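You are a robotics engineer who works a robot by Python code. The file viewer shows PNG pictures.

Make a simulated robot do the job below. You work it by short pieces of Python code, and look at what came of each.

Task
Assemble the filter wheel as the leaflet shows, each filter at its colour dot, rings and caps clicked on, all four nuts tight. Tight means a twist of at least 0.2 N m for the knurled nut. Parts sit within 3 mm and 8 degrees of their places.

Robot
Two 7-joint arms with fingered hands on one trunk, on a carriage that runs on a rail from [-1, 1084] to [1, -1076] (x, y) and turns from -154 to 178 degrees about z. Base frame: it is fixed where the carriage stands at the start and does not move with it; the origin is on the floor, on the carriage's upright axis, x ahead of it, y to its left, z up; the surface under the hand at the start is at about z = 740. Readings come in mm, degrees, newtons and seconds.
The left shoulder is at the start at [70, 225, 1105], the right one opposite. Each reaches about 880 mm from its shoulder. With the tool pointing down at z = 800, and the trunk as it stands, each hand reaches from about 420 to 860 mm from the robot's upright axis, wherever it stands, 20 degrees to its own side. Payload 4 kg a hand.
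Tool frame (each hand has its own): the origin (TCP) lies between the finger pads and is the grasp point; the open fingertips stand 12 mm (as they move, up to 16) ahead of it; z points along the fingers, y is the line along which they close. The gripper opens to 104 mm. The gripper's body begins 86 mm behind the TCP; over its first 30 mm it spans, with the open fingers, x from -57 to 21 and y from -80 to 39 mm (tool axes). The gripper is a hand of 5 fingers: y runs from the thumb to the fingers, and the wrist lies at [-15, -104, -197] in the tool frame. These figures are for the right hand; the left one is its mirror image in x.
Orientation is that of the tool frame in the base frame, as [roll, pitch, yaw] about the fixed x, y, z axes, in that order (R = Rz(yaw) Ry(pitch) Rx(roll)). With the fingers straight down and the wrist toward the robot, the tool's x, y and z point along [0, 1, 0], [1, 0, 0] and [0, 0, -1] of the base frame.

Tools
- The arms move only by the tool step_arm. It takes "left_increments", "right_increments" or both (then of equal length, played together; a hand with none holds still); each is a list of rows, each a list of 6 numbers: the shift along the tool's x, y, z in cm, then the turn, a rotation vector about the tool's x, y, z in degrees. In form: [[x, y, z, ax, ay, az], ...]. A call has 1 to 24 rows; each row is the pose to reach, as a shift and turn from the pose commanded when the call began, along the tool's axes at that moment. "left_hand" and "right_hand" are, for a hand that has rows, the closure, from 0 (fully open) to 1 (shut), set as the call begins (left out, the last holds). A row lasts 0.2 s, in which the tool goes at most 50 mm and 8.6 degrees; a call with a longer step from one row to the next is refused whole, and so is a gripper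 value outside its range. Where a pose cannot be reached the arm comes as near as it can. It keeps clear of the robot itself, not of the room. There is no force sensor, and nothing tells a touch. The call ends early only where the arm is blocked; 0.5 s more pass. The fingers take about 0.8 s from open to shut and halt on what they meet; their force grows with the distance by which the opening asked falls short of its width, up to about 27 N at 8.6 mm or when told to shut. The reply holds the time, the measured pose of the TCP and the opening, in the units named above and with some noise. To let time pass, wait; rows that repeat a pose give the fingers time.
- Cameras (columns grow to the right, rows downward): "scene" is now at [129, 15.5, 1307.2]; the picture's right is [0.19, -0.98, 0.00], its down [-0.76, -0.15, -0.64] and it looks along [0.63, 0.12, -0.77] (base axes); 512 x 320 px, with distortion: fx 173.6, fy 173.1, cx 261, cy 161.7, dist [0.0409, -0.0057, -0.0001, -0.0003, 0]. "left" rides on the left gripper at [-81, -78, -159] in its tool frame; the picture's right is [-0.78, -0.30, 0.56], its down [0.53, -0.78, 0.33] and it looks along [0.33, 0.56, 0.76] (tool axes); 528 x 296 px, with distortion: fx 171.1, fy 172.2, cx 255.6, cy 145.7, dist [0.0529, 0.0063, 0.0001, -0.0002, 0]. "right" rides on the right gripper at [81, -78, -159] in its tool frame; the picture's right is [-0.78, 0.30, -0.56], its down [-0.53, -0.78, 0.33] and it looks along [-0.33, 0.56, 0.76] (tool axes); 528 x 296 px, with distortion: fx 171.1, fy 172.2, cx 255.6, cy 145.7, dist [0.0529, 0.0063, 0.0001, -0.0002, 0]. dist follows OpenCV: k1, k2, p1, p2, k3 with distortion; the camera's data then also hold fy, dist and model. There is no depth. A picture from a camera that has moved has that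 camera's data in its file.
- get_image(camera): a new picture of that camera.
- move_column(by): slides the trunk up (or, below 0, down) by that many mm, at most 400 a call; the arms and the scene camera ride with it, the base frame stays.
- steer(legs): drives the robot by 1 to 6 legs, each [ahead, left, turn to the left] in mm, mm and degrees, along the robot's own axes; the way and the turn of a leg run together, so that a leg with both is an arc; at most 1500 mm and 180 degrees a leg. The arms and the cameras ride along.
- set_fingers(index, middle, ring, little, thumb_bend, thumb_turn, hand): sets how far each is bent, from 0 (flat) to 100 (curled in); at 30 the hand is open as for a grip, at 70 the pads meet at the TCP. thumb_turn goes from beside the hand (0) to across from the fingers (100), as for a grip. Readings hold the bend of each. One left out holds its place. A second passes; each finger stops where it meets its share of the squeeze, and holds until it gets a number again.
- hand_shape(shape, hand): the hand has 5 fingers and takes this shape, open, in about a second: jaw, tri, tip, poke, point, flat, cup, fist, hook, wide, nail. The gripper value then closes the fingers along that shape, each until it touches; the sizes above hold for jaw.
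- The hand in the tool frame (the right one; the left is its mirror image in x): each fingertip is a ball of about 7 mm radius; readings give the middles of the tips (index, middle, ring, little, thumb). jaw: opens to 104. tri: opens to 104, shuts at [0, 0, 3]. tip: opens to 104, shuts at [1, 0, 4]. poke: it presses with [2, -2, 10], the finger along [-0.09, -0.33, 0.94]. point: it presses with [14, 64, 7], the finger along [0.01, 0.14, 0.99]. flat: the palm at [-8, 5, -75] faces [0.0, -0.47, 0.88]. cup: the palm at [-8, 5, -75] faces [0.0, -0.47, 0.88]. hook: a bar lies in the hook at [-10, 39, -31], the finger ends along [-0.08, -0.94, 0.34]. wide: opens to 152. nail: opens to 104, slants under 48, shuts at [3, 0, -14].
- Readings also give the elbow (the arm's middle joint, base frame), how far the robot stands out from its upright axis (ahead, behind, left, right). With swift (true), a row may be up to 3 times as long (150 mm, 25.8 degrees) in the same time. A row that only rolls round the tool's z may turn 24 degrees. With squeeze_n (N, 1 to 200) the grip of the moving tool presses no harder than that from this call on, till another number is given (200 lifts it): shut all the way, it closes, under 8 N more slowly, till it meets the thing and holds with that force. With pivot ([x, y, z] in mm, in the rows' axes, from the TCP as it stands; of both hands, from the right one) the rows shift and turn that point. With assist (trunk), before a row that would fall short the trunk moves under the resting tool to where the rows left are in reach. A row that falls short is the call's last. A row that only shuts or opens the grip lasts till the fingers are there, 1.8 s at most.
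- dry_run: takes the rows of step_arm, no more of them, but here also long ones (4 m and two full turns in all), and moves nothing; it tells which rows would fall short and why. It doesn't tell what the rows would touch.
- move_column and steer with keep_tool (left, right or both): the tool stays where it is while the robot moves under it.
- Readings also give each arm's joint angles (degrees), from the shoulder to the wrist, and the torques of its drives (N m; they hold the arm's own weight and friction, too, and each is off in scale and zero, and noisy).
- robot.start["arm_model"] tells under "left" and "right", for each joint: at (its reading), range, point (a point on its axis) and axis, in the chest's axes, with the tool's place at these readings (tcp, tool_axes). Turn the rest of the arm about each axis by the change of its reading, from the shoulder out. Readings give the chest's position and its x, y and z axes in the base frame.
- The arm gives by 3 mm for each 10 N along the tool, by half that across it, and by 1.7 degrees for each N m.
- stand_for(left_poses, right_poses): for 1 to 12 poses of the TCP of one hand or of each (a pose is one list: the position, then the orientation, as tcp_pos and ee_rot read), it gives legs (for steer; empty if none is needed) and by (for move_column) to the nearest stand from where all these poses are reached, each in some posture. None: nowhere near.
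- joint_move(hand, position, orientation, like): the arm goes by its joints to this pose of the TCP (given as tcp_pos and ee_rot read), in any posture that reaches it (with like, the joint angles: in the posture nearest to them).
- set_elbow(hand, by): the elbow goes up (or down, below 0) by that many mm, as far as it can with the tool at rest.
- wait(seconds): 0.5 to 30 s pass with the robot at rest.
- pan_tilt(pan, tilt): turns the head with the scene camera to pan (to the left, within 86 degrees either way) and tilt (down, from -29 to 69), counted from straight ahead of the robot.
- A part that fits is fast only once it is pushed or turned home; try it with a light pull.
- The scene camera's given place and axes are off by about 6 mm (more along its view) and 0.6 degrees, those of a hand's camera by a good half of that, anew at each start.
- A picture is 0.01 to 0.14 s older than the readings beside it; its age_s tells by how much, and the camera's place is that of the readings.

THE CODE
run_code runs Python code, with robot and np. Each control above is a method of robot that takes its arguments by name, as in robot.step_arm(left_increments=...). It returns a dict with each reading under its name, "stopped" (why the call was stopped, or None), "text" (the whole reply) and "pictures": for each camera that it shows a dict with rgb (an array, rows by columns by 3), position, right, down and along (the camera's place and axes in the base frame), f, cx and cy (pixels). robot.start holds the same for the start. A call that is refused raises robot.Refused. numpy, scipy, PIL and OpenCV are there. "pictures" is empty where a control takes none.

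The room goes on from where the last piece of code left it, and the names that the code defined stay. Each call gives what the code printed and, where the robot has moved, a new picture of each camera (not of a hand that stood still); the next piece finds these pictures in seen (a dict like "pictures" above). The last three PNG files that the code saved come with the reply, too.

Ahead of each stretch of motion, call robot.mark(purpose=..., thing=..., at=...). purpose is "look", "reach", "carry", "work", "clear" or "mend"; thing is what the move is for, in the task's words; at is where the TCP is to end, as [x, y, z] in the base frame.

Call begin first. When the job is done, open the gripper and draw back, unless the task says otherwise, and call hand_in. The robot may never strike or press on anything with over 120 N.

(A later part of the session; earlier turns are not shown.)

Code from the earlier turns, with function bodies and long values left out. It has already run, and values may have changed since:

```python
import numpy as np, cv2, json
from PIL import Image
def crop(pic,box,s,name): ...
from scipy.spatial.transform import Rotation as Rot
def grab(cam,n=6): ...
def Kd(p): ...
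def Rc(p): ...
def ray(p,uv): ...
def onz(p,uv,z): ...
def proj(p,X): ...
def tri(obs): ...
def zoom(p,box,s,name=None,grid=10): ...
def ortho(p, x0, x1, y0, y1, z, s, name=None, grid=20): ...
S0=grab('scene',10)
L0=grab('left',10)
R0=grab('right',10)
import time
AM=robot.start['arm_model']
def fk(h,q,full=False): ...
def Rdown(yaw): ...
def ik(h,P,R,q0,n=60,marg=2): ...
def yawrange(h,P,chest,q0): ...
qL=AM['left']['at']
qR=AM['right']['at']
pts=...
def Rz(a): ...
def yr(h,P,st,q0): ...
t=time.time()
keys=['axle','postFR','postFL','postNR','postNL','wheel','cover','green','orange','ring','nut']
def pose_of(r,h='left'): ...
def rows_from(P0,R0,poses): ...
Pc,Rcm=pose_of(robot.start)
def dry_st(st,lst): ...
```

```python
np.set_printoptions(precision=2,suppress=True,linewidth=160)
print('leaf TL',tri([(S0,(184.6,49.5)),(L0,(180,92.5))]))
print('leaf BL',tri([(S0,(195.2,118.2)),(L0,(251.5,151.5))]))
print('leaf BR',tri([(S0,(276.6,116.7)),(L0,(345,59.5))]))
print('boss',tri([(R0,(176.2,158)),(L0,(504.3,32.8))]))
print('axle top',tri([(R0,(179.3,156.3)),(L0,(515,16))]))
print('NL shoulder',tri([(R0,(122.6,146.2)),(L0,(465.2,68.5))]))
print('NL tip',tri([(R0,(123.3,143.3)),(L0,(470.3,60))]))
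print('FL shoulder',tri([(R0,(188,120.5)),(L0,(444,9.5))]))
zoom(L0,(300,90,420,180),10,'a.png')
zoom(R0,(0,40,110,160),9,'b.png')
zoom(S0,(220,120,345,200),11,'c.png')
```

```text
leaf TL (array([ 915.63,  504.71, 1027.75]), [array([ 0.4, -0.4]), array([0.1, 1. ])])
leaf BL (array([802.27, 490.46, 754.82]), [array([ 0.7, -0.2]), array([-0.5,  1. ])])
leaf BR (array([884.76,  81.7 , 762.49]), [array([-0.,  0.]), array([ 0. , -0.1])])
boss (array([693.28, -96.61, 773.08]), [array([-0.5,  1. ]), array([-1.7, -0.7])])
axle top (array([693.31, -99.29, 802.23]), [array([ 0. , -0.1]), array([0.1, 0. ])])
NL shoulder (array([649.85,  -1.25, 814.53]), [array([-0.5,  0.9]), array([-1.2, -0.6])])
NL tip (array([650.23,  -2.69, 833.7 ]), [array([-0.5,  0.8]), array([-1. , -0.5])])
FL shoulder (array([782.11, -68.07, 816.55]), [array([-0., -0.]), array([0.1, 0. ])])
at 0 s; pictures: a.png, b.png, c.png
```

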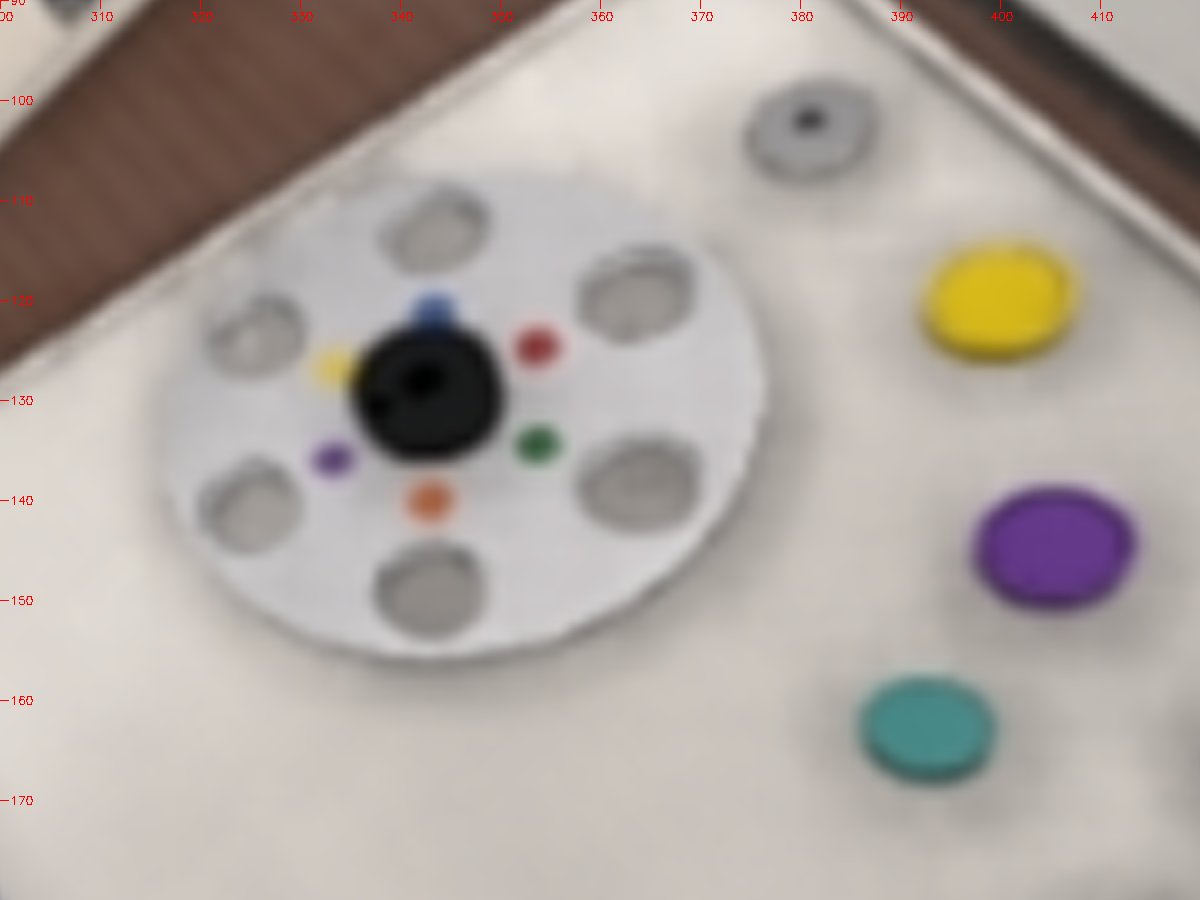

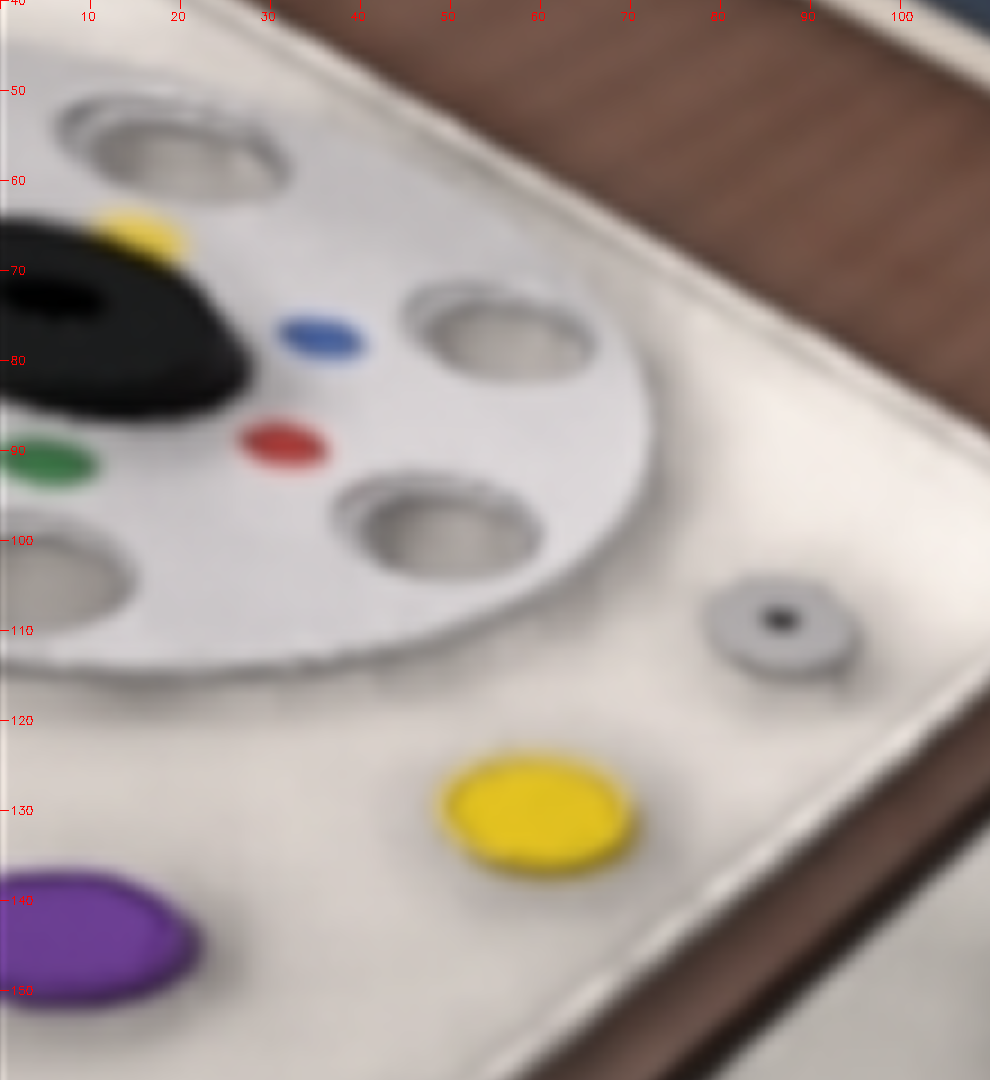

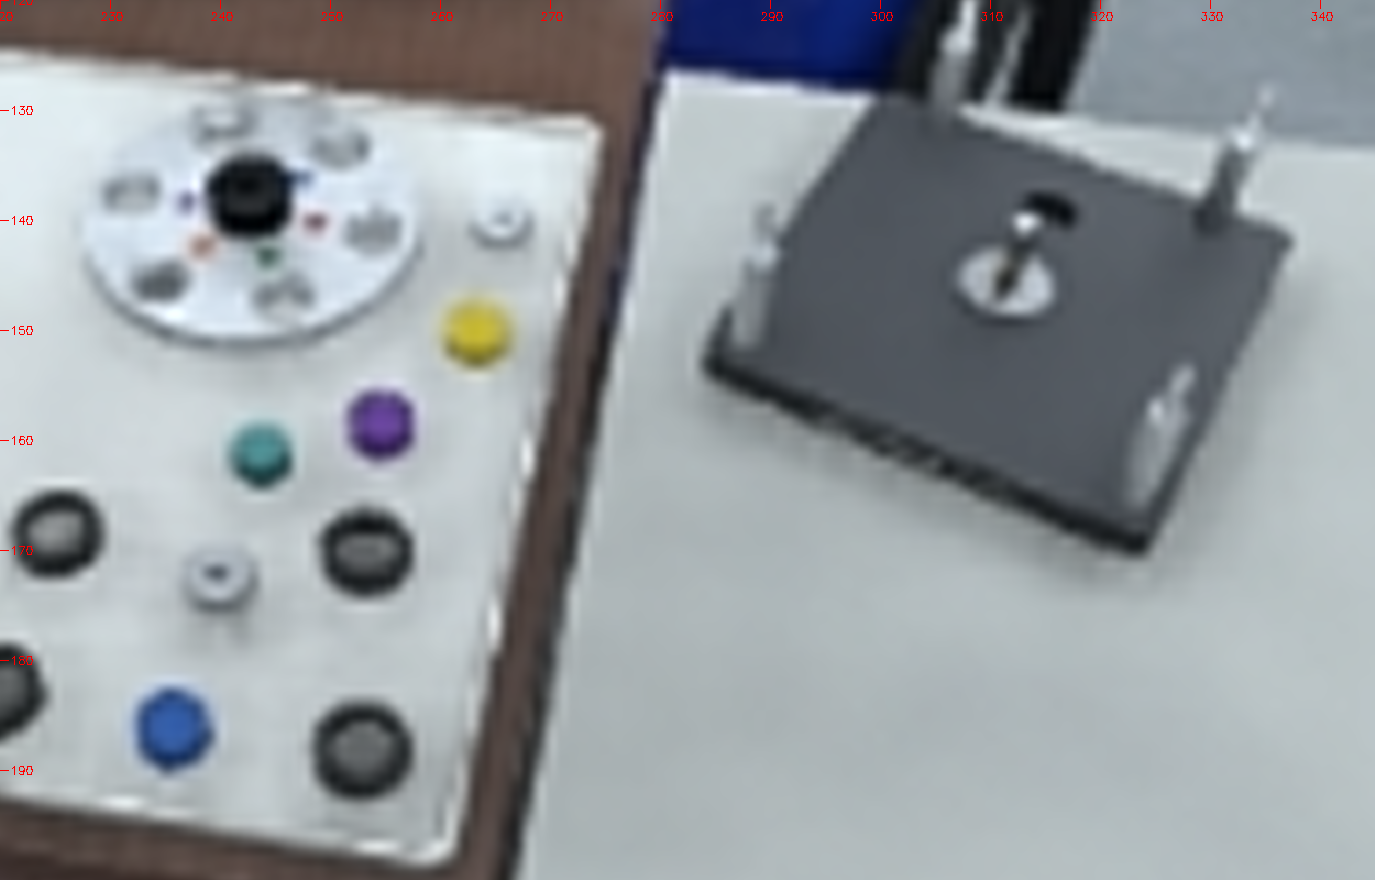

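```python
robot.mark(purpose='reach',thing='stand for tray and base of the filter wheel',at=[638,-70,1075])
r=robot.steer(legs=[[0,-110,0],[0,0,-28]]); print(r['text'])
r=robot.pan_tilt(pan=42,tilt=48); print(r['text'])
L1=grab('left',8);S1=grab('scene',4)
print(L1['position'],L1['r'].keys())
zoom(L1,(0,0,528,296),2.5,'a.png',50)
```

```text
time_s: 2.7
left_tcp_pos: [638.2, -67.7, 1075.7]
left_ee_rot: [179.9, 0.0, 62.1]
left_gripper_width: 104.1
left_shape: jaw
left_bend: [30.0, 30.0, 30.0, 30.0, 30.0, 97.0]
left_fingertips: [[-5.8, 57.7, 3.1], [10.3, 59.1, 4.5], [28.2, 58.9, -1.1], [43.1, 56.9, -19.1], [0.3, -58.9, 2.1]]
left_joint angles: [62.5, 44.6, -15.4, 106.8, 53.2, -115.0, 25.0]
left_joint torques: [12.84, 3.56, 7.06, 1.19, -0.28, 0.97, 0.1]
left_elbow: [476.8, 157.8, 1009.5]
right_tcp_pos: [463.5, -546.4, 1075.6]
right_ee_rot: [180.0, 0.0, 62.2]
right_gripper_width: 104.0
right_shape: jaw
right_bend: [30.0, 30.0, 30.0, 30.0, 30.0, 97.0]
right_fingertips: [[6.3, 57.9, 3.3], [-11.2, 58.4, 4.0], [-28.3, 59.4, -0.2], [-42.8, 57.2, -18.9], [-0.4, -59.0, 1.8]]
right_joint angles: [91.9, 38.1, -63.3, 96.2, -116.5, 95.7, -129.7]
right_joint torques: [18.22, 0.45, 6.82, -0.87, -0.52, -0.21, 0.04]
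right_elbow: [110.0, -643.3, 1123.3]
trunk travel left (down, up): [-600.0, 340.0]
robot x, y, heading: [-2.0, -111.5, -28.0]
stands out: [689.0, 773.0, 1308.0, 1107.0]
chest position: [0.2, -108.7, 1106.0]
chest axes: [[0.8841, -0.4674, 0.0001], [0.4674, 0.8841, -0.0006], [0.0002, 0.0006, 1.0]]
head pan, tilt: [11.1, 50.3]
time_s: 4.1
left_tcp_pos: [637.4, -69.0, 1075.6]
left_ee_rot: [179.9, 0.0, 62.1]
left_gripper_width: 104.1
left_shape: jaw
left_bend: [30.0, 30.0, 30.0, 30.0, 30.0, 97.0]
left_fingertips: [[-5.8, 57.7, 3.1], [10.3, 59.1, 4.5], [28.2, 58.9, -1.1], [43.1, 56.9, -19.1], [0.3, -58.9, 2.1]]
left_joint angles: [62.5, 44.7, -15.4, 106.8, 53.2, -114.9, 25.0]
left_joint torques: [13.03, 3.04, 6.72, 0.64, -0.43, 0.85, 0.13]
left_elbow: [476.8, 157.8, 1009.5]
right_tcp_pos: [459.7, -548.0, 1075.4]
right_ee_rot: [180.0, 0.0, 62.2]
right_gripper_width: 104.0
right_shape: jaw
right_bend: [30.0, 30.0, 30.0, 30.0, 30.0, 97.0]
right_fingertips: [[6.3, 57.9, 3.3], [-11.2, 58.4, 4.0], [-28.3, 59.4, -0.2], [-42.8, 57.2, -18.9], [-0.4, -59.0, 1.8]]
right_joint angles: [91.9, 38.1, -63.3, 96.2, -116.5, 95.7, -129.7]
right_joint torques: [17.34, 0.82, 6.72, -0.06, -0.45, -0.37, 0.09]
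right_elbow: [110.0, -643.3, 1123.3]
trunk travel left (down, up): [-600.0, 340.0]
robot x, y, heading: [-2.0, -111.5, -28.0]
stands out: [689.0, 774.0, 1308.0, 1107.0]
chest position: [1.8, -110.2, 1105.5]
chest axes: [[0.8838, -0.4679, 0.0], [0.4679, 0.8838, 0.0], [0.0, 0.0, 1.0]]
head pan, tilt: [42.0, 48.1]
[ 531.9 -103.2 1233.3] dict_keys(['stopped', 'text', 'taken', 'pictures'])
at 4 s; pictures: scene, right, left, a.png
```

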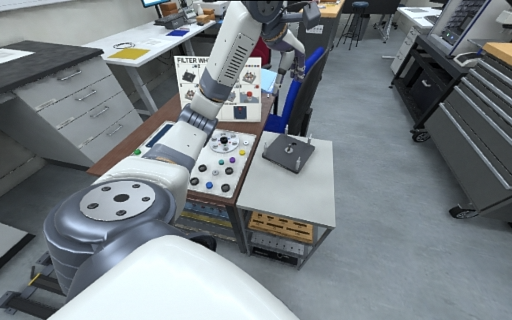

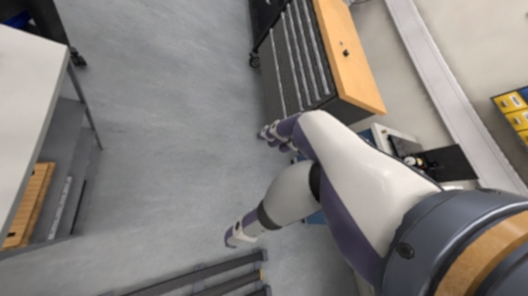

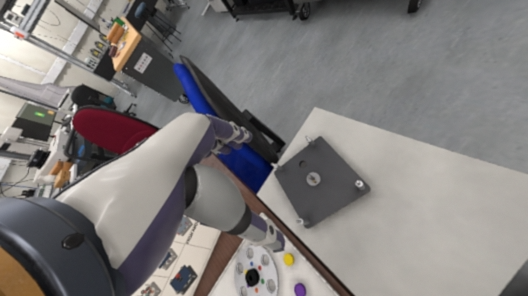

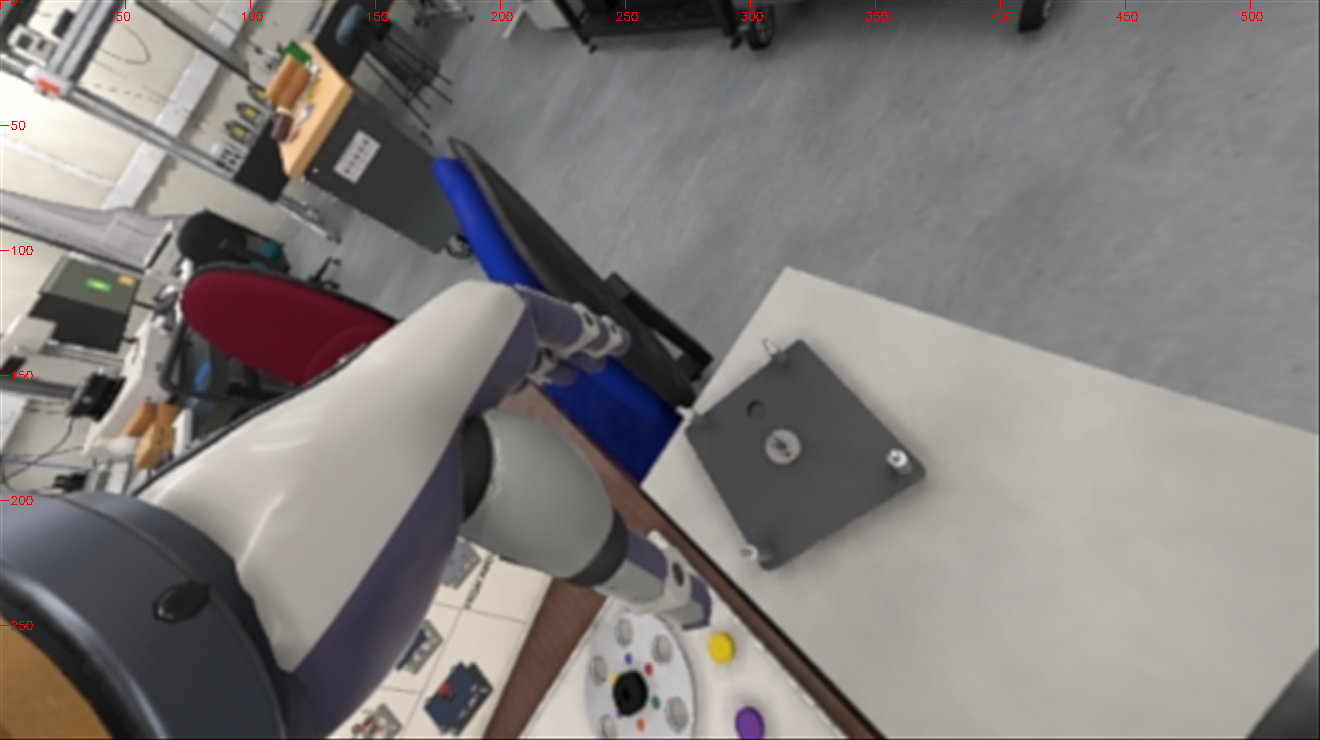

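```python
for i in range(6):
    r=robot.get_image(camera='left'); p=r['pictures']['left']; print(p['position'],np.round(p['along']*1000,1),p['age_s'],r['taken'])
r=robot.dry_run(left_increments=[[0,0,0,0,0,0]]);print(r)
```

```text
[ 531.9 -103.2 1233.3] [ 647.4   35.5 -761.4] 0.134 
[ 531.9 -103.2 1233.3] [ 647.4   35.5 -761.4] 0.134 
[ 531.9 -103.2 1233.3] [ 647.4   35.5 -761.4] 0.134 
[ 531.9 -103.2 1233.3] [ 647.4   35.5 -761.4] 0.134 
[ 531.9 -103.2 1233.3] [ 647.4   35.5 -761.4] 0.134 
[ 531.9 -103.2 1233.3] [ 647.4   35.5 -761.4] 0.134 
{'stopped': None, 'text': 'every row is in reach\nleft fingertips at the last pose, as now bent (base frame): [[687.0, -101.0, 1072.0], [696.0, -87.0, 1071.0], [705.0, -72.0, 1075.0], [709.0, -57.0, 1094.0], [586.0, -41.0, 1073.0]]', 'every row is in reach': '', 'left fingertips at the last pose, as now bent (base frame)': [[687.0, -101.0, 1072.0], [696.0, -87.0, 1071.0], [705.0, -72.0, 1075.0], [709.0, -57.0, 1094.0], [586.0, -41.0, 1073.0]], 'pictures': {}}
at 4 s; pictures: scene
```

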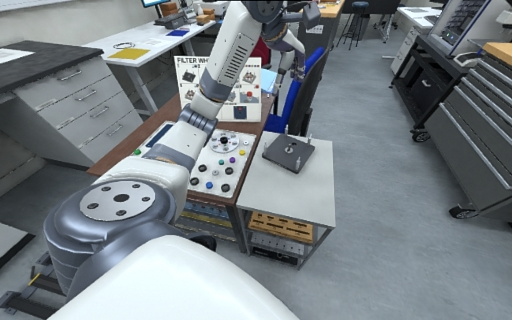

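```python
from scipy.spatial.transform import Slerp
LOG=[]; V={}
CMD=[np.array([638.5,-68.3,1075.3]),Rdown(-27.9)]
def yaw_of(R): return np.degrees(np.arctan2(R[1,1],R[0,1]))
def plan(wps,w=1.5):
    # wps: (P,R or yaw,speed mm/row[,deg/row])
    Ps=[CMD[0]];Rs=[CMD[1]];T=[0.]
    for wp in wps:
        P=np.array(wp[0],float);R=wp[1] if np.ndim(wp[1])==2 else Rdown(wp[1]);v=wp[2] if len(wp)>2 else 40; om=wp[3] if len(wp)>3 else 7.8
        dt=max(np.linalg.norm(P-Ps[-1])/v,np.degrees(Rot.from_matrix(Rs[-1].T@R).magnitude())/om,1e-3)
        Ps.append(P);Rs.append(R);T.append(T[-1]+dt)
    T=np.array(T);Ps=np.array(Ps);sl=Slerp(T,Rot.from_matrix(np.array(Rs)))
    N=int(np.ceil(T[-1]+w-1e-6));out=[]
    for k in range(1,N+1):
        t=k*(T[-1]+w)/N; ts=np.clip(np.linspace(t-w,t,15),0,T[-1])
        out.append((np.array([np.interp(ts,T,Ps[:,i]).mean() for i in range(3)]),sl(ts).mean().as_matrix()))
    out[-1]=(Ps[-1],Rs[-1]); return out
def show(r):
    P,R=pose_of(r)
    print('t',r['time_s'],'tcp',P,'yaw %.1f'%yaw_of(R),'rot',r['left_ee_rot'],'cmd',CMD[0],'w',r['left_gripper_width'],'STOP' if r['stopped'] else '',r['stopped'] or '')
def run(poses,hand=None,sq=None,check=True,**kw):
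    global last
    if check and len(poses)>1:
        sub=poses if len(poses)<=24 else [poses[int(round(i))] for i in np.linspace(0,len(poses)-1,24)]
        d=robot.dry_run(left_increments=rows_from(CMD[0],CMD[1],sub))
        if not d['text'].startswith('every row'): raise Exception(d['text'])
    n=int(np.ceil(len(poses)/24)); sz=int(np.ceil(len(poses)/n))
    for i in range(0,len(poses),sz):
        ch=poses[i:i+sz]; a=dict(left_increments=rows_from(CMD[0],CMD[1],ch),**kw)
        if hand is not None and i==0:a['left_hand']=float(hand)
        if sq is not None and i==0:a['squeeze_n']=sq
        r=robot.step_arm(**a); CMD[0],CMD[1]=ch[-1][0].copy(),ch[-1][1].copy(); last=r
        LOG.append(dict(r={k:v for k,v in r.items() if k!='pictures'},cmd=(CMD[0].copy(),CMD[1].copy())))
        if r['stopped'] or 'short' in r['text']:
            print(r['text']); raise Exception('stopped')
    show(r); return r
def go(wps,hand=None,sq=None,w=1.5,**kw): return run(plan(wps,w),hand,sq,**kw)
def snap(name,n=8):
    p=grab('left',n); p.pop('stack'); p['read']={k:v for k,v in last.items() if k!='pictures'}; p['cmd']=(CMD[0].copy(),CMD[1].copy()); V[name]=p; return p
V['L0']=L0;V['L1']=L1
robot.mark(purpose='look',thing='axle and drive pin of the base, on the way to the wheel',at=[690,-95,875])
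r=robot.hand_shape(shape='tri',hand='left');print(r['text'][:420])
r=go([((690,-95,875),-5,40)])
print(r['text'][:700], list(r['pictures']))
p=snap('A');print(p['position'])
zoom(p,(180,60,440,260),5,'a.png')
```

```text
time_s: 5.0
left_tcp_pos: [637.3, -69.0, 1075.6]
left_ee_rot: [179.9, 0.0, 62.1]
left_gripper_width: 102.0
left_shape: tri
left_bend: [31.0, 30.0, 92.0, 92.0, 30.0, 97.0]
left_fingertips: [[-8.4, 58.4, 3.3], [9.1, 59.3, 3.4], [25.4, -8.1, -50.4], [37.7, -8.8, -55.7], [0.3, -58.9, 2.1]]
left_joint angles: [62.5, 44.7, -15.4, 106.8, 53.2, -115.0, 25.0]
left_joint torques: [13.48, 3.38, 6.43, 0.69, -0.41, 0.81, 0.07]
le
t 7.0 tcp [689.6 -96.4 875. ] yaw -4.9 rot [180.0, 0.2, 85.1] cmd [690. -95. 875.] w 102.0  
time_s: 7.0
left_tcp_pos: [689.6, -96.4, 875.0]
left_ee_rot: [180.0, 0.2, 85.1]
left_gripper_width: 102.0
left_shape: tri
left_bend: [31.0, 30.0, 95.0, 96.0, 30.0, 97.0]
left_fingertips: [[-8.4, 58.4, 3.3], [9.1, 59.3, 3.4], [25.2, -7.0, -55.1], [36.0, -7.3, -61.2], [0.3, -60.2, 2.3]]
left_joint angles: [45.5, 47.7, -34.0, 103.5, 33.9, -92.0, 51.9]
left_joint torques: [13.2, 5.58, 8.97, 2.92, -0.71, 0.63, 0.09]
left_elbow: [440.0, 185.8, 949.6]
right_tcp_pos: [459.6, -547.9, 1075.4]
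right_ee_rot: [180.0, 0.0, 62.2]
right_gripper_width: 104.0
right_shape: jaw
right_bend: [30.0, 30.0, 30.0, 30.0, 30.0, 97.0]
right_fingertips: [[6.3, 57.9, 3.3], [-11.2, 58.4, 4.0], [-28.3, 59.4, -0.2], [-42.8,  []
[ 605.1 -169.9 1034.3]
at 7 s; pictures: scene, left, a.png
```

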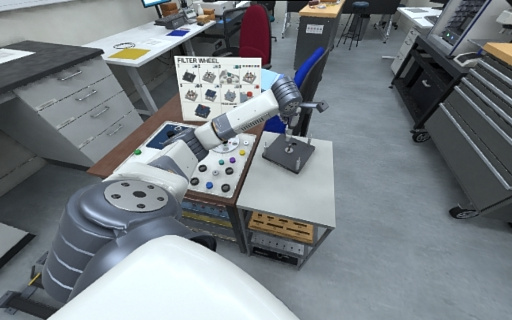

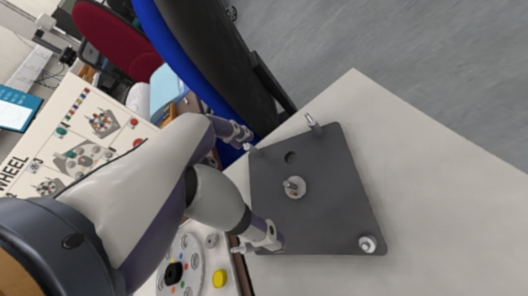

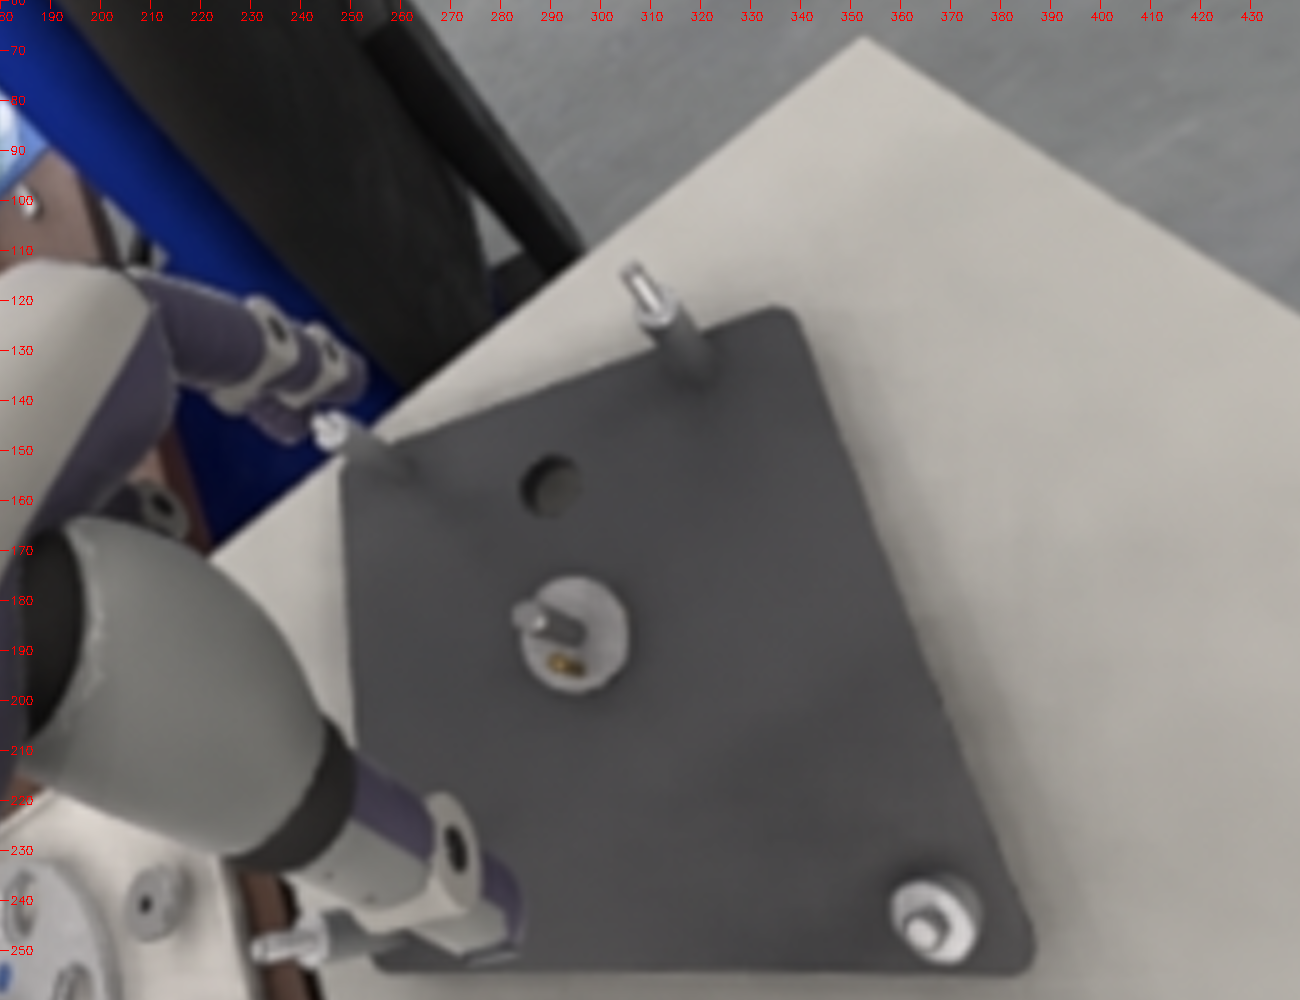

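```python
robot.mark(purpose='reach',thing='wheel',at=[700,207,770])
r=go([((695,-20,865),-60,40)])
p=snap('B');print(p['position'])
zoom(p,(200,40,460,240),5,'a.png')
```

```text
t 9.3 tcp [693.5 -20.9 866.4] yaw -60.0 rot [-179.9, 0.2, 30.0] cmd [695. -20. 865.] w 102.0  
[ 586.4    5.1 1025.6]
at 9 s; pictures: scene, left, a.png
```

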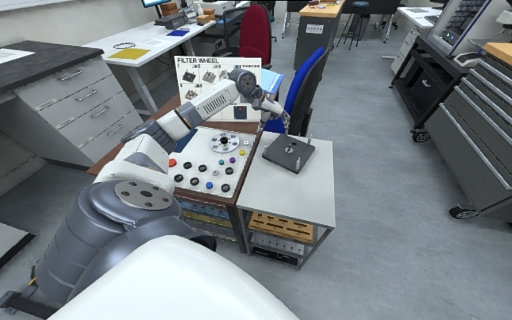

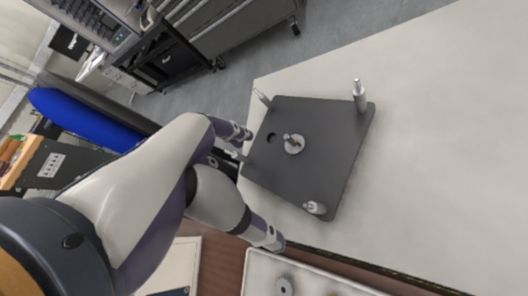

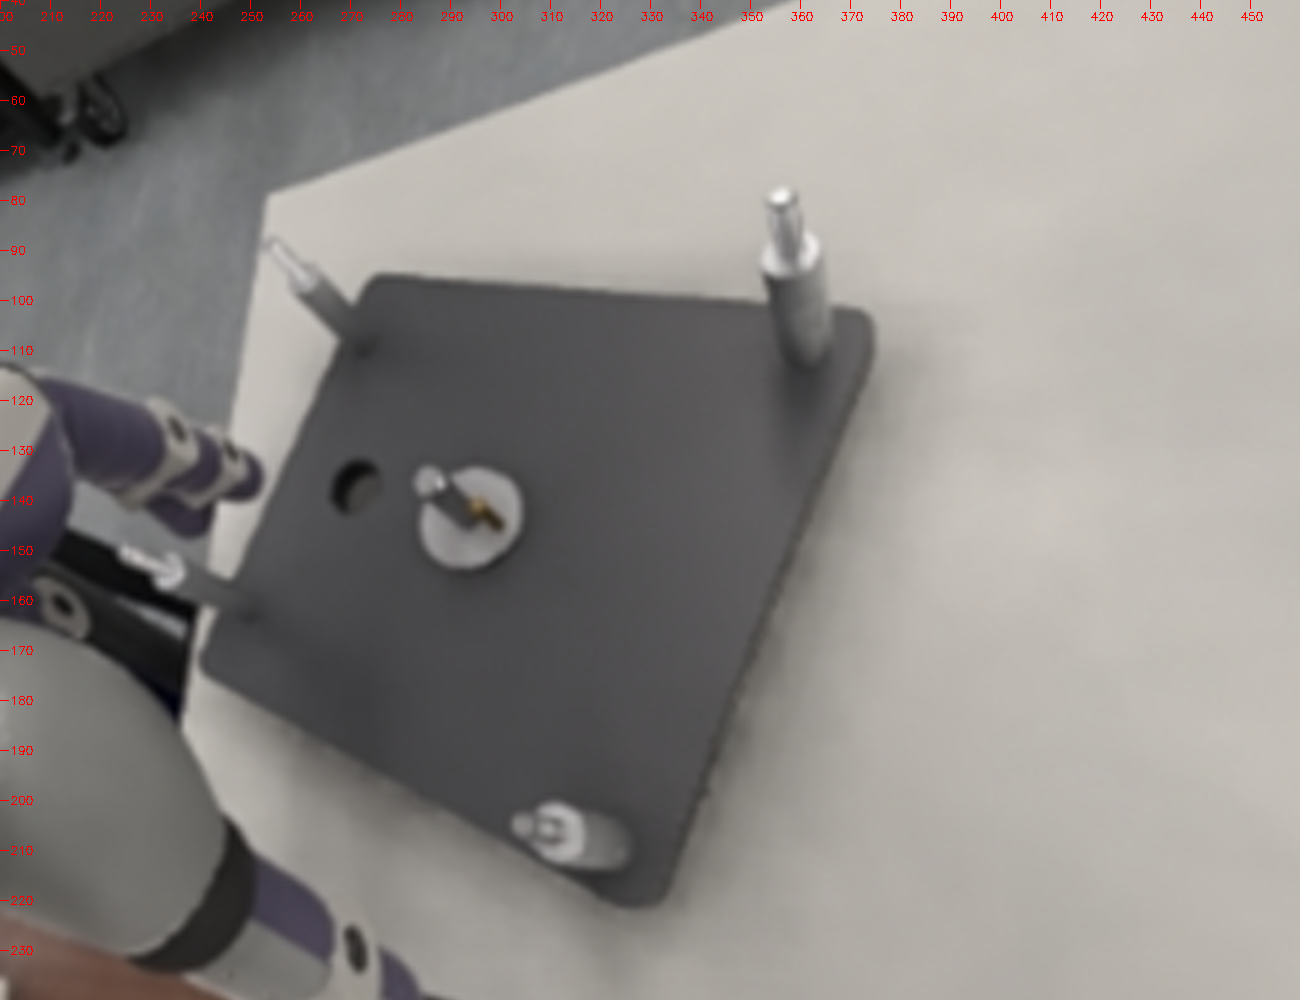

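```python
V['L0']['read']={k:v for k,v in robot.start.items() if k!='pictures'}
for k in ['L0','A','B']:
    p=V[k];P,R=pose_of(p['read'])
    print(k,'cam in tool',R.T@(p['position']-P),'rotvec',np.degrees(Rot.from_matrix(R.T@Rc(p)).as_rotvec()))
    rd=p['read'];Rch=np.array(rd['chest axes']).T;Pf,Rf=fk('left',rd['left_joint angles']);Pf=Rch@Pf+rd['chest position'];Rf=Rch@Rf
    print('   fk',Pf,'read',P,'chest',rd['chest position'],'cam in fk',Rf.T@(p['position']-Pf),np.degrees(Rot.from_matrix(Rf.T@Rc(p)).as_rotvec()))
print([ (l['r']['right_tcp_pos'],l['r']['chest position'],l['r']['robot x, y, heading']) for l in LOG])
print(repr(p['position']),np.array(p['right']).tolist())
print(seen['scene']['position'],S1['position'])
zoom(V['A'],(275,165,315,205),24,'a.png',5);zoom(V['B'],(275,123,315,163),24,'b.png',5)
```

```text
L0 cam in tool [ -81.44  -78.28 -159.04] rotvec [ -38.55  -38.35 -143.72]
   fk [ 545.47  335.06 1075.44] read [ 544.7  335.4 1075.1] chest [-0.0, 0.1, 1104.8] cam in fk [ -80.92  -79.33 -158.66] [ -38.5   -38.46 -143.66]
A cam in tool [ -81.    -77.91 -159.02] rotvec [ -38.56  -38.52 -143.69]
   fk [689.01 -95.3  875.07] read [689.6 -96.4 875. ] chest [-1.2, -109.3, 1105.2] cam in fk [ -82.34  -77.   -158.92] [ -38.65  -38.4  -143.7 ]
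B cam in tool [ -80.31  -76.34 -158.79] rotvec [ -38.64  -38.54 -143.62]
   fk [693.46 -21.05 865.65] read [693.5 -20.9 866.4] chest [-1.2, -109.3, 1105.2] cam in fk [ -80.29  -76.34 -159.55] [ -38.66  -38.5  -143.65]
[([459.6, -547.9, 1075.4], [-1.2, -109.3, 1105.2], [-2.0, -111.5, -28.0]), ([459.6, -548.1, 1075.4], [-1.2, -109.3, 1105.2], [-2.0, -111.5, -28.0])]
array([ 586.4,    5.1, 1025.6]) [-0.822, -0.1323, -0.5539]
[ 124.2 -113.1 1311. ] [ 124.3 -113.2 1310.4]
at 9 s; pictures: a.png, b.png
```

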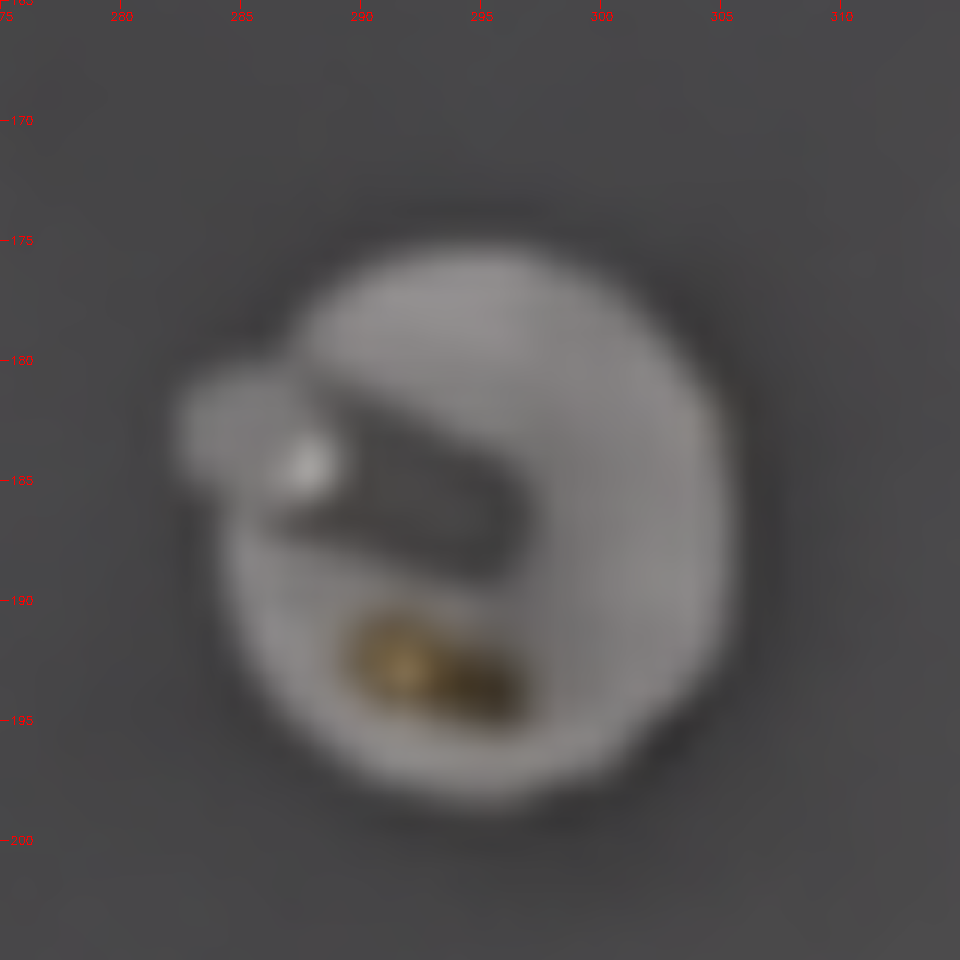

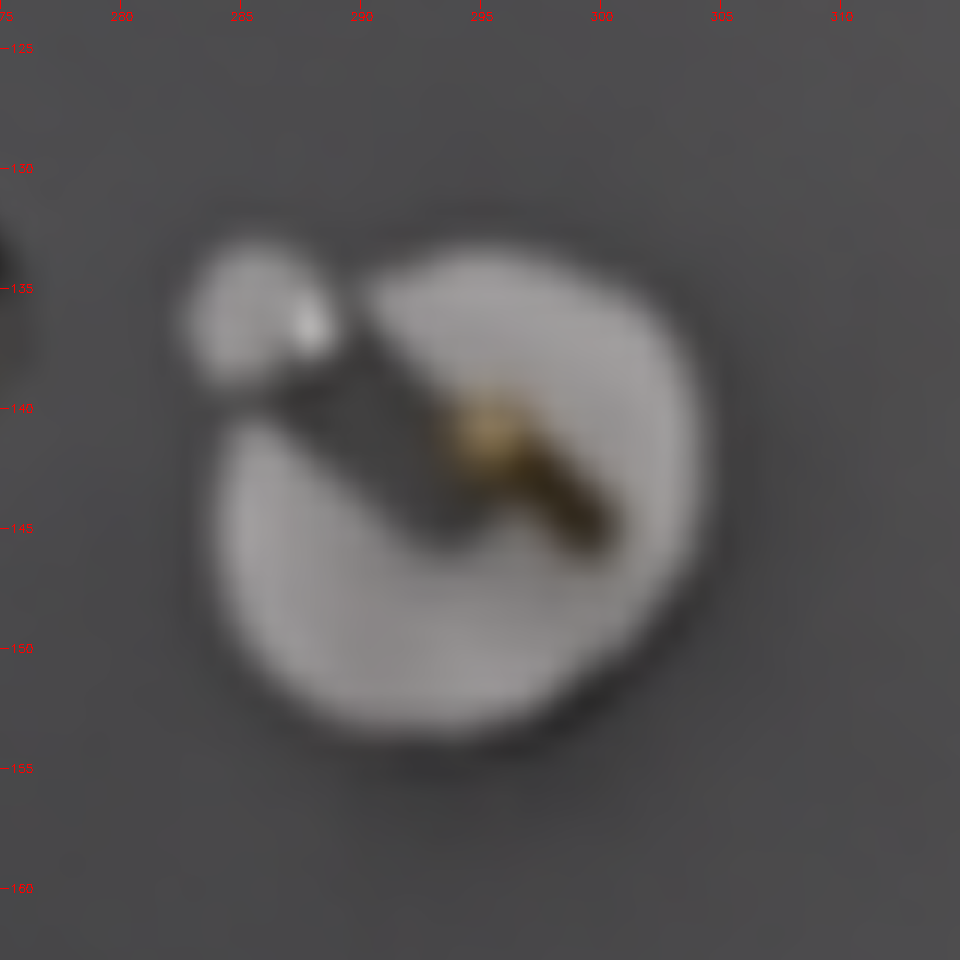

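```python
def centroid(p,uv,rad=6,thr=0.5):
    im=p['rgb'].astype(float);u,v=uv;x0,y0=int(round(u))-rad,int(round(v))-rad
    w=im[y0:y0+2*rad+1,x0:x0+2*rad+1]; c=cv2.getRectSubPix(p['rgb'],(1,1),(float(u),float(v)))[0,0].astype(float)
    return c
print('red dot',tri([(L0,(353.6,124.7)),(R0,(31.6,89.3))]))
print('blue dot',tri([(L0,(343.4,121.2)),(R0,(35.7,77.6))]))
print('hub hole',tri([(L0,(342.2,128)),(R0,(5.5,73))]))
r=go([((693,207,835),-60,40)])
p=snap('C');print(p['position'])
zoom(p,(180,60,440,260),5,'a.png')
```

```text
red dot (array([687.35, 177.79, 762.49]), [array([-0.5, -0.4]), array([-0.5,  0.7])])
blue dot (array([711.22, 190.62, 762.5 ]), [array([-0.4, -0.4]), array([-0.4,  0.7])])
hub hole (array([688.12, 204.97, 777.86]), [array([-0.4, -0.4]), array([-0.5,  0.7])])
t 11.4 tcp [693.1 204.4 837.1] yaw -59.8 rot [180.0, 0.2, 30.2] cmd [693. 207. 835.] w 102.0  
[585.  233.1 996.3]
at 11 s; pictures: scene, left, a.png
```

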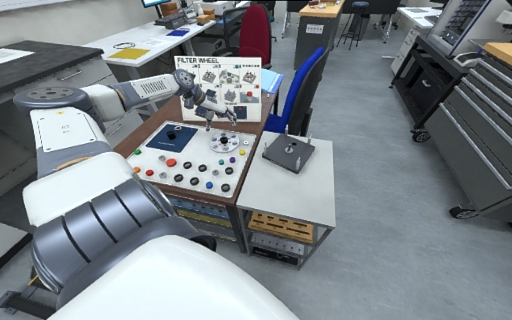

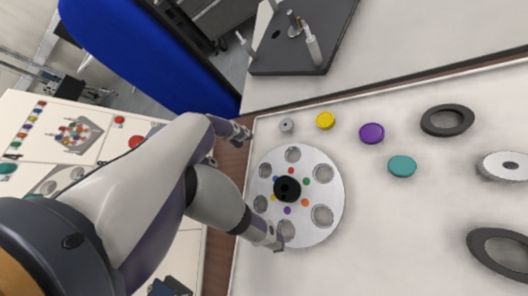

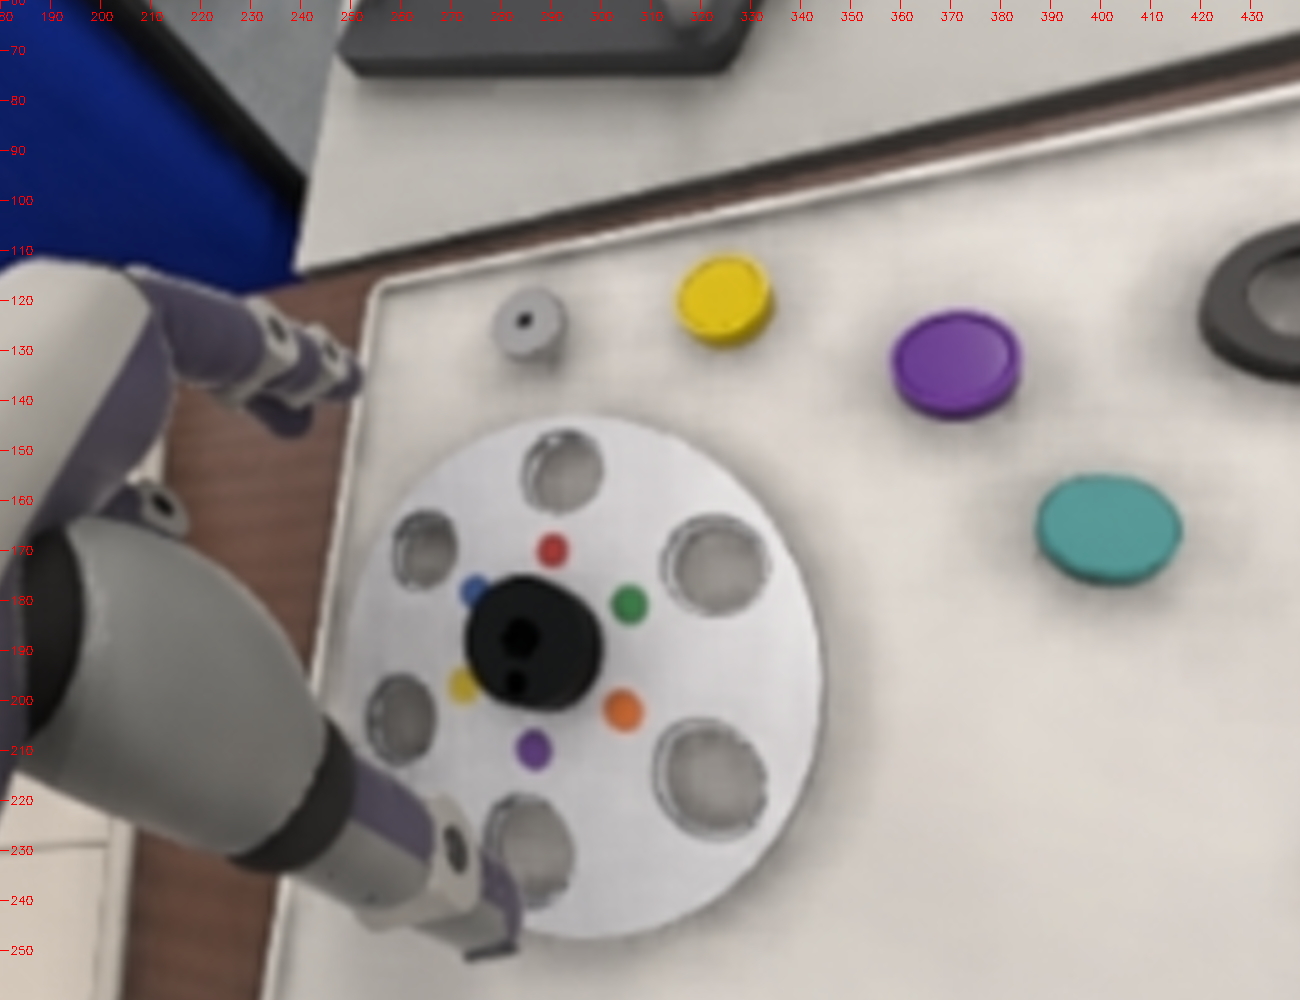

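```python
from scipy.ndimage import map_coordinates, gaussian_filter1d
MOUNT=np.zeros(6)  # shift mm (camera axes), rotvec deg (camera axes)
def cal(p,m=None,d=None):
    m=MOUNT if m is None else m
    R=Rc(p); U,_,Vt=np.linalg.svd(R); R=U@Vt
    pos=np.array(p['position'],float)+R@m[:3]; R2=R@Rot.from_rotvec(np.radians(m[3:6])).as_matrix()
    if d is not None: pos=pos+d[:3]; R2=Rot.from_rotvec(np.radians(d[3:6])).as_matrix()@R2
    q=dict(p); q.update(position=pos,right=R2[:,0],down=R2[:,1],along=R2[:,2]); return q
def fproj(p,X):
    c=(np.asarray(X,float).reshape(-1,3)-p['position'])@Rc(p); a=c[:,0]/c[:,2]; b=c[:,1]/c[:,2]; r2=a*a+b*b
    k1,k2,p1,p2,k3=p['dist']; f=1+k1*r2+k2*r2*r2
    return np.c_[p['f']*(a*f+2*p1*a*b+p2*(r2+2*a*a))+p['cx'],p['fy']*(b*f+p1*(r2+2*b*b)+2*p2*a*b)+p['cy']]
def circ(c,r,ang): return np.c_[c[0]+r*np.cos(ang),c[1]+r*np.sin(ang),np.full(len(ang),c[2])]
def edges(p,X,Xn,rng=2.5,pol=0,mask=None,ming=4):
    # X points, Xn points slightly outward; returns found pixels, normals, ok
    u=fproj(p,X); t=np.gradient(u,axis=0); n=np.c_[t[:,1],-t[:,0]]; n/=np.linalg.norm(n,axis=1,keepdims=True)
    n*=np.sign(((fproj(p,Xn)-u)*n).sum(1))[:,None]
    s=np.arange(-rng-1,rng+1.001,0.125); S=u[:,None]+s[None,:,None]*n[:,None]
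    im=p['rgb'].astype(float)
    prof=np.stack([map_coordinates(im[...,k],[S[...,1],S[...,0]],order=3,mode='nearest') for k in range(3)],-1)
    g=gaussian_filter1d(prof,3,axis=1,order=1)*8
    gm=np.linalg.norm(g,axis=2)/1.732
    if np.ndim(pol)==1: gm=g@(np.array(pol,float)/np.linalg.norm(pol))
    elif pol: gm=g.mean(2)*pol
    gm=gm[:,8:-8]; s=s[8:-8]; i=gm.argmax(1); ok=(i>0)&(i<len(s)-1)&(gm.max(1)>ming)
    i=np.clip(i,1,len(s)-2); k=np.arange(len(i)); a,b,c=gm[k,i-1],gm[k,i],gm[k,i+1]
    off=s[i]+0.125*np.clip(0.5*(a-c)/np.minimum(a-2*b+c,-1e-9),-1,1); e=u+off[:,None]*n
    ok&=(e[:,0]>2)&(e[:,0]<im.shape[1]-3)&(e[:,1]>2)&(e[:,1]<im.shape[0]-3)
    if mask is not None: ok&=~mask[np.clip(e[:,1].round().astype(int),0,295),np.clip(e[:,0].round().astype(int),0,527)]
    return e,n,ok
def polymask(*polys):
    m=np.zeros((296,528),np.uint8)
    for q in polys: cv2.fillPoly(m,[np.array(q,np.int32)],1)
    return m>0
HM=polymask([(0,190),(55,192),(180,108),(210,110),(248,121),(257,136),(245,152),(224,165),(254,200),(273,215),(289,240),(286,255),(250,250),(222,240),(190,225),(160,280),(125,296),(0,296)])
def overlay(p,curves,box,s,name=None,ptsl=(),grid=10):
    im=zoom(p,box,s,None,grid); o=np.array(box[:2])
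    for X in curves:
        u=(fproj(p,X)-o)*s
        if len(u)>1: cv2.polylines(im,[np.round(u*16).astype(np.int32)],False,(255,0,255),1,cv2.LINE_AA,4)
        else: cv2.drawMarker(im,tuple(np.round(u[0]).astype(int).tolist()),(255,0,255),0,9,1)
    for e in ptsl:
        for q in (np.array(e).reshape(-1,2)-o)*s: cv2.circle(im,tuple(np.round(q).astype(int).tolist()),2,(0,255,0),-1)
    if name: Image.fromarray(im).save(name)
    return im
AN=np.linspace(0,2*np.pi,61)
# first guesses
C=V['C'];A=V['A'];B=V['B']
print('boss',tri([(A,(295,186.9)),(B,(294,143.4)),(L0,(504.3,32.8)),(L1,(313,178.7))]))
print('hole',tri([(A,(290.3,157.3)),(B,(271.2,137.3)),(L1,(302.6,163.8))]))
print('red',tri([(L0,(353.6,124.7)),(C,(290.6,170)),(L1,(259.5,267.6))]))
print('purple',tri([(L0,(333.3,136)),(C,(286.8,209.8))]))
print('green',tri([(L0,(353.7,134.5)),(C,(305.8,181)),(L1,(262.4,281.2))]))
print('orange',tri([(L0,(343,140)),(C,(304.6,202)),(L1,(256.3,289.8))]))
print('hubhole',tri([(L0,(342.2,128)),(C,(284,187.3))]))
print('pinhole',tri([(L0,(337.8,130.4)),(C,(283,196.5))]))
print('nuthole',tri([(L0,(380.9,101.9)),(C,(285,124.1)),(A,(209.3,240.6))]))
zoom(A,(150,215,260,296),11,'a.png');zoom(L1,(225,125,385,296),7,'b.png');zoom(C,(220,0,380,90),8,'c.png')
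```

```text
boss (array([695.03, -99.33, 768.42]), [array([-0.8,  0.1]), array([ 1.2, -0.3]), array([-2. , -0.2]), array([ 0.6, -0.3])])
hole (array([ 745.7 , -117.47,  762.49]), [array([-0.7, -0.3]), array([0.5, 0.1]), array([ 0.2, -0.2])])
red (array([688.17, 178.89, 760.4 ]), [array([-1. , -0.1]), array([ 1. , -0.9]), array([ 0.1, -0.1])])
purple (array([670.68, 234.82, 801.93]), [array([-0.6, -0.5]), array([ 1.6, -0.2])])
green (array([664.62, 193.59, 760.05]), [array([-1.1, -0. ]), array([ 1.3, -1.1]), array([-0. , -0.2])])
orange (array([665.82, 221.06, 759.76]), [array([-0.9,  0. ]), array([ 1. , -1.2]), array([-0. , -0.1])])
hubhole (array([943.18, 147.4 , 248.45]), [array([-0. , -0.1]), array([0.1, 0.1])])
pinhole (array([620.34, 228.3 , 919.33]), [array([-0.6, -0.6]), array([ 3.4, -0. ])])
nuthole (array([702.03, 102.76, 763.84]), [array([-1.1,  0.2]), array([ 1., -1.]), array([ 0. , -0.4])])
at 11 s; pictures: a.png, b.png, c.png
```

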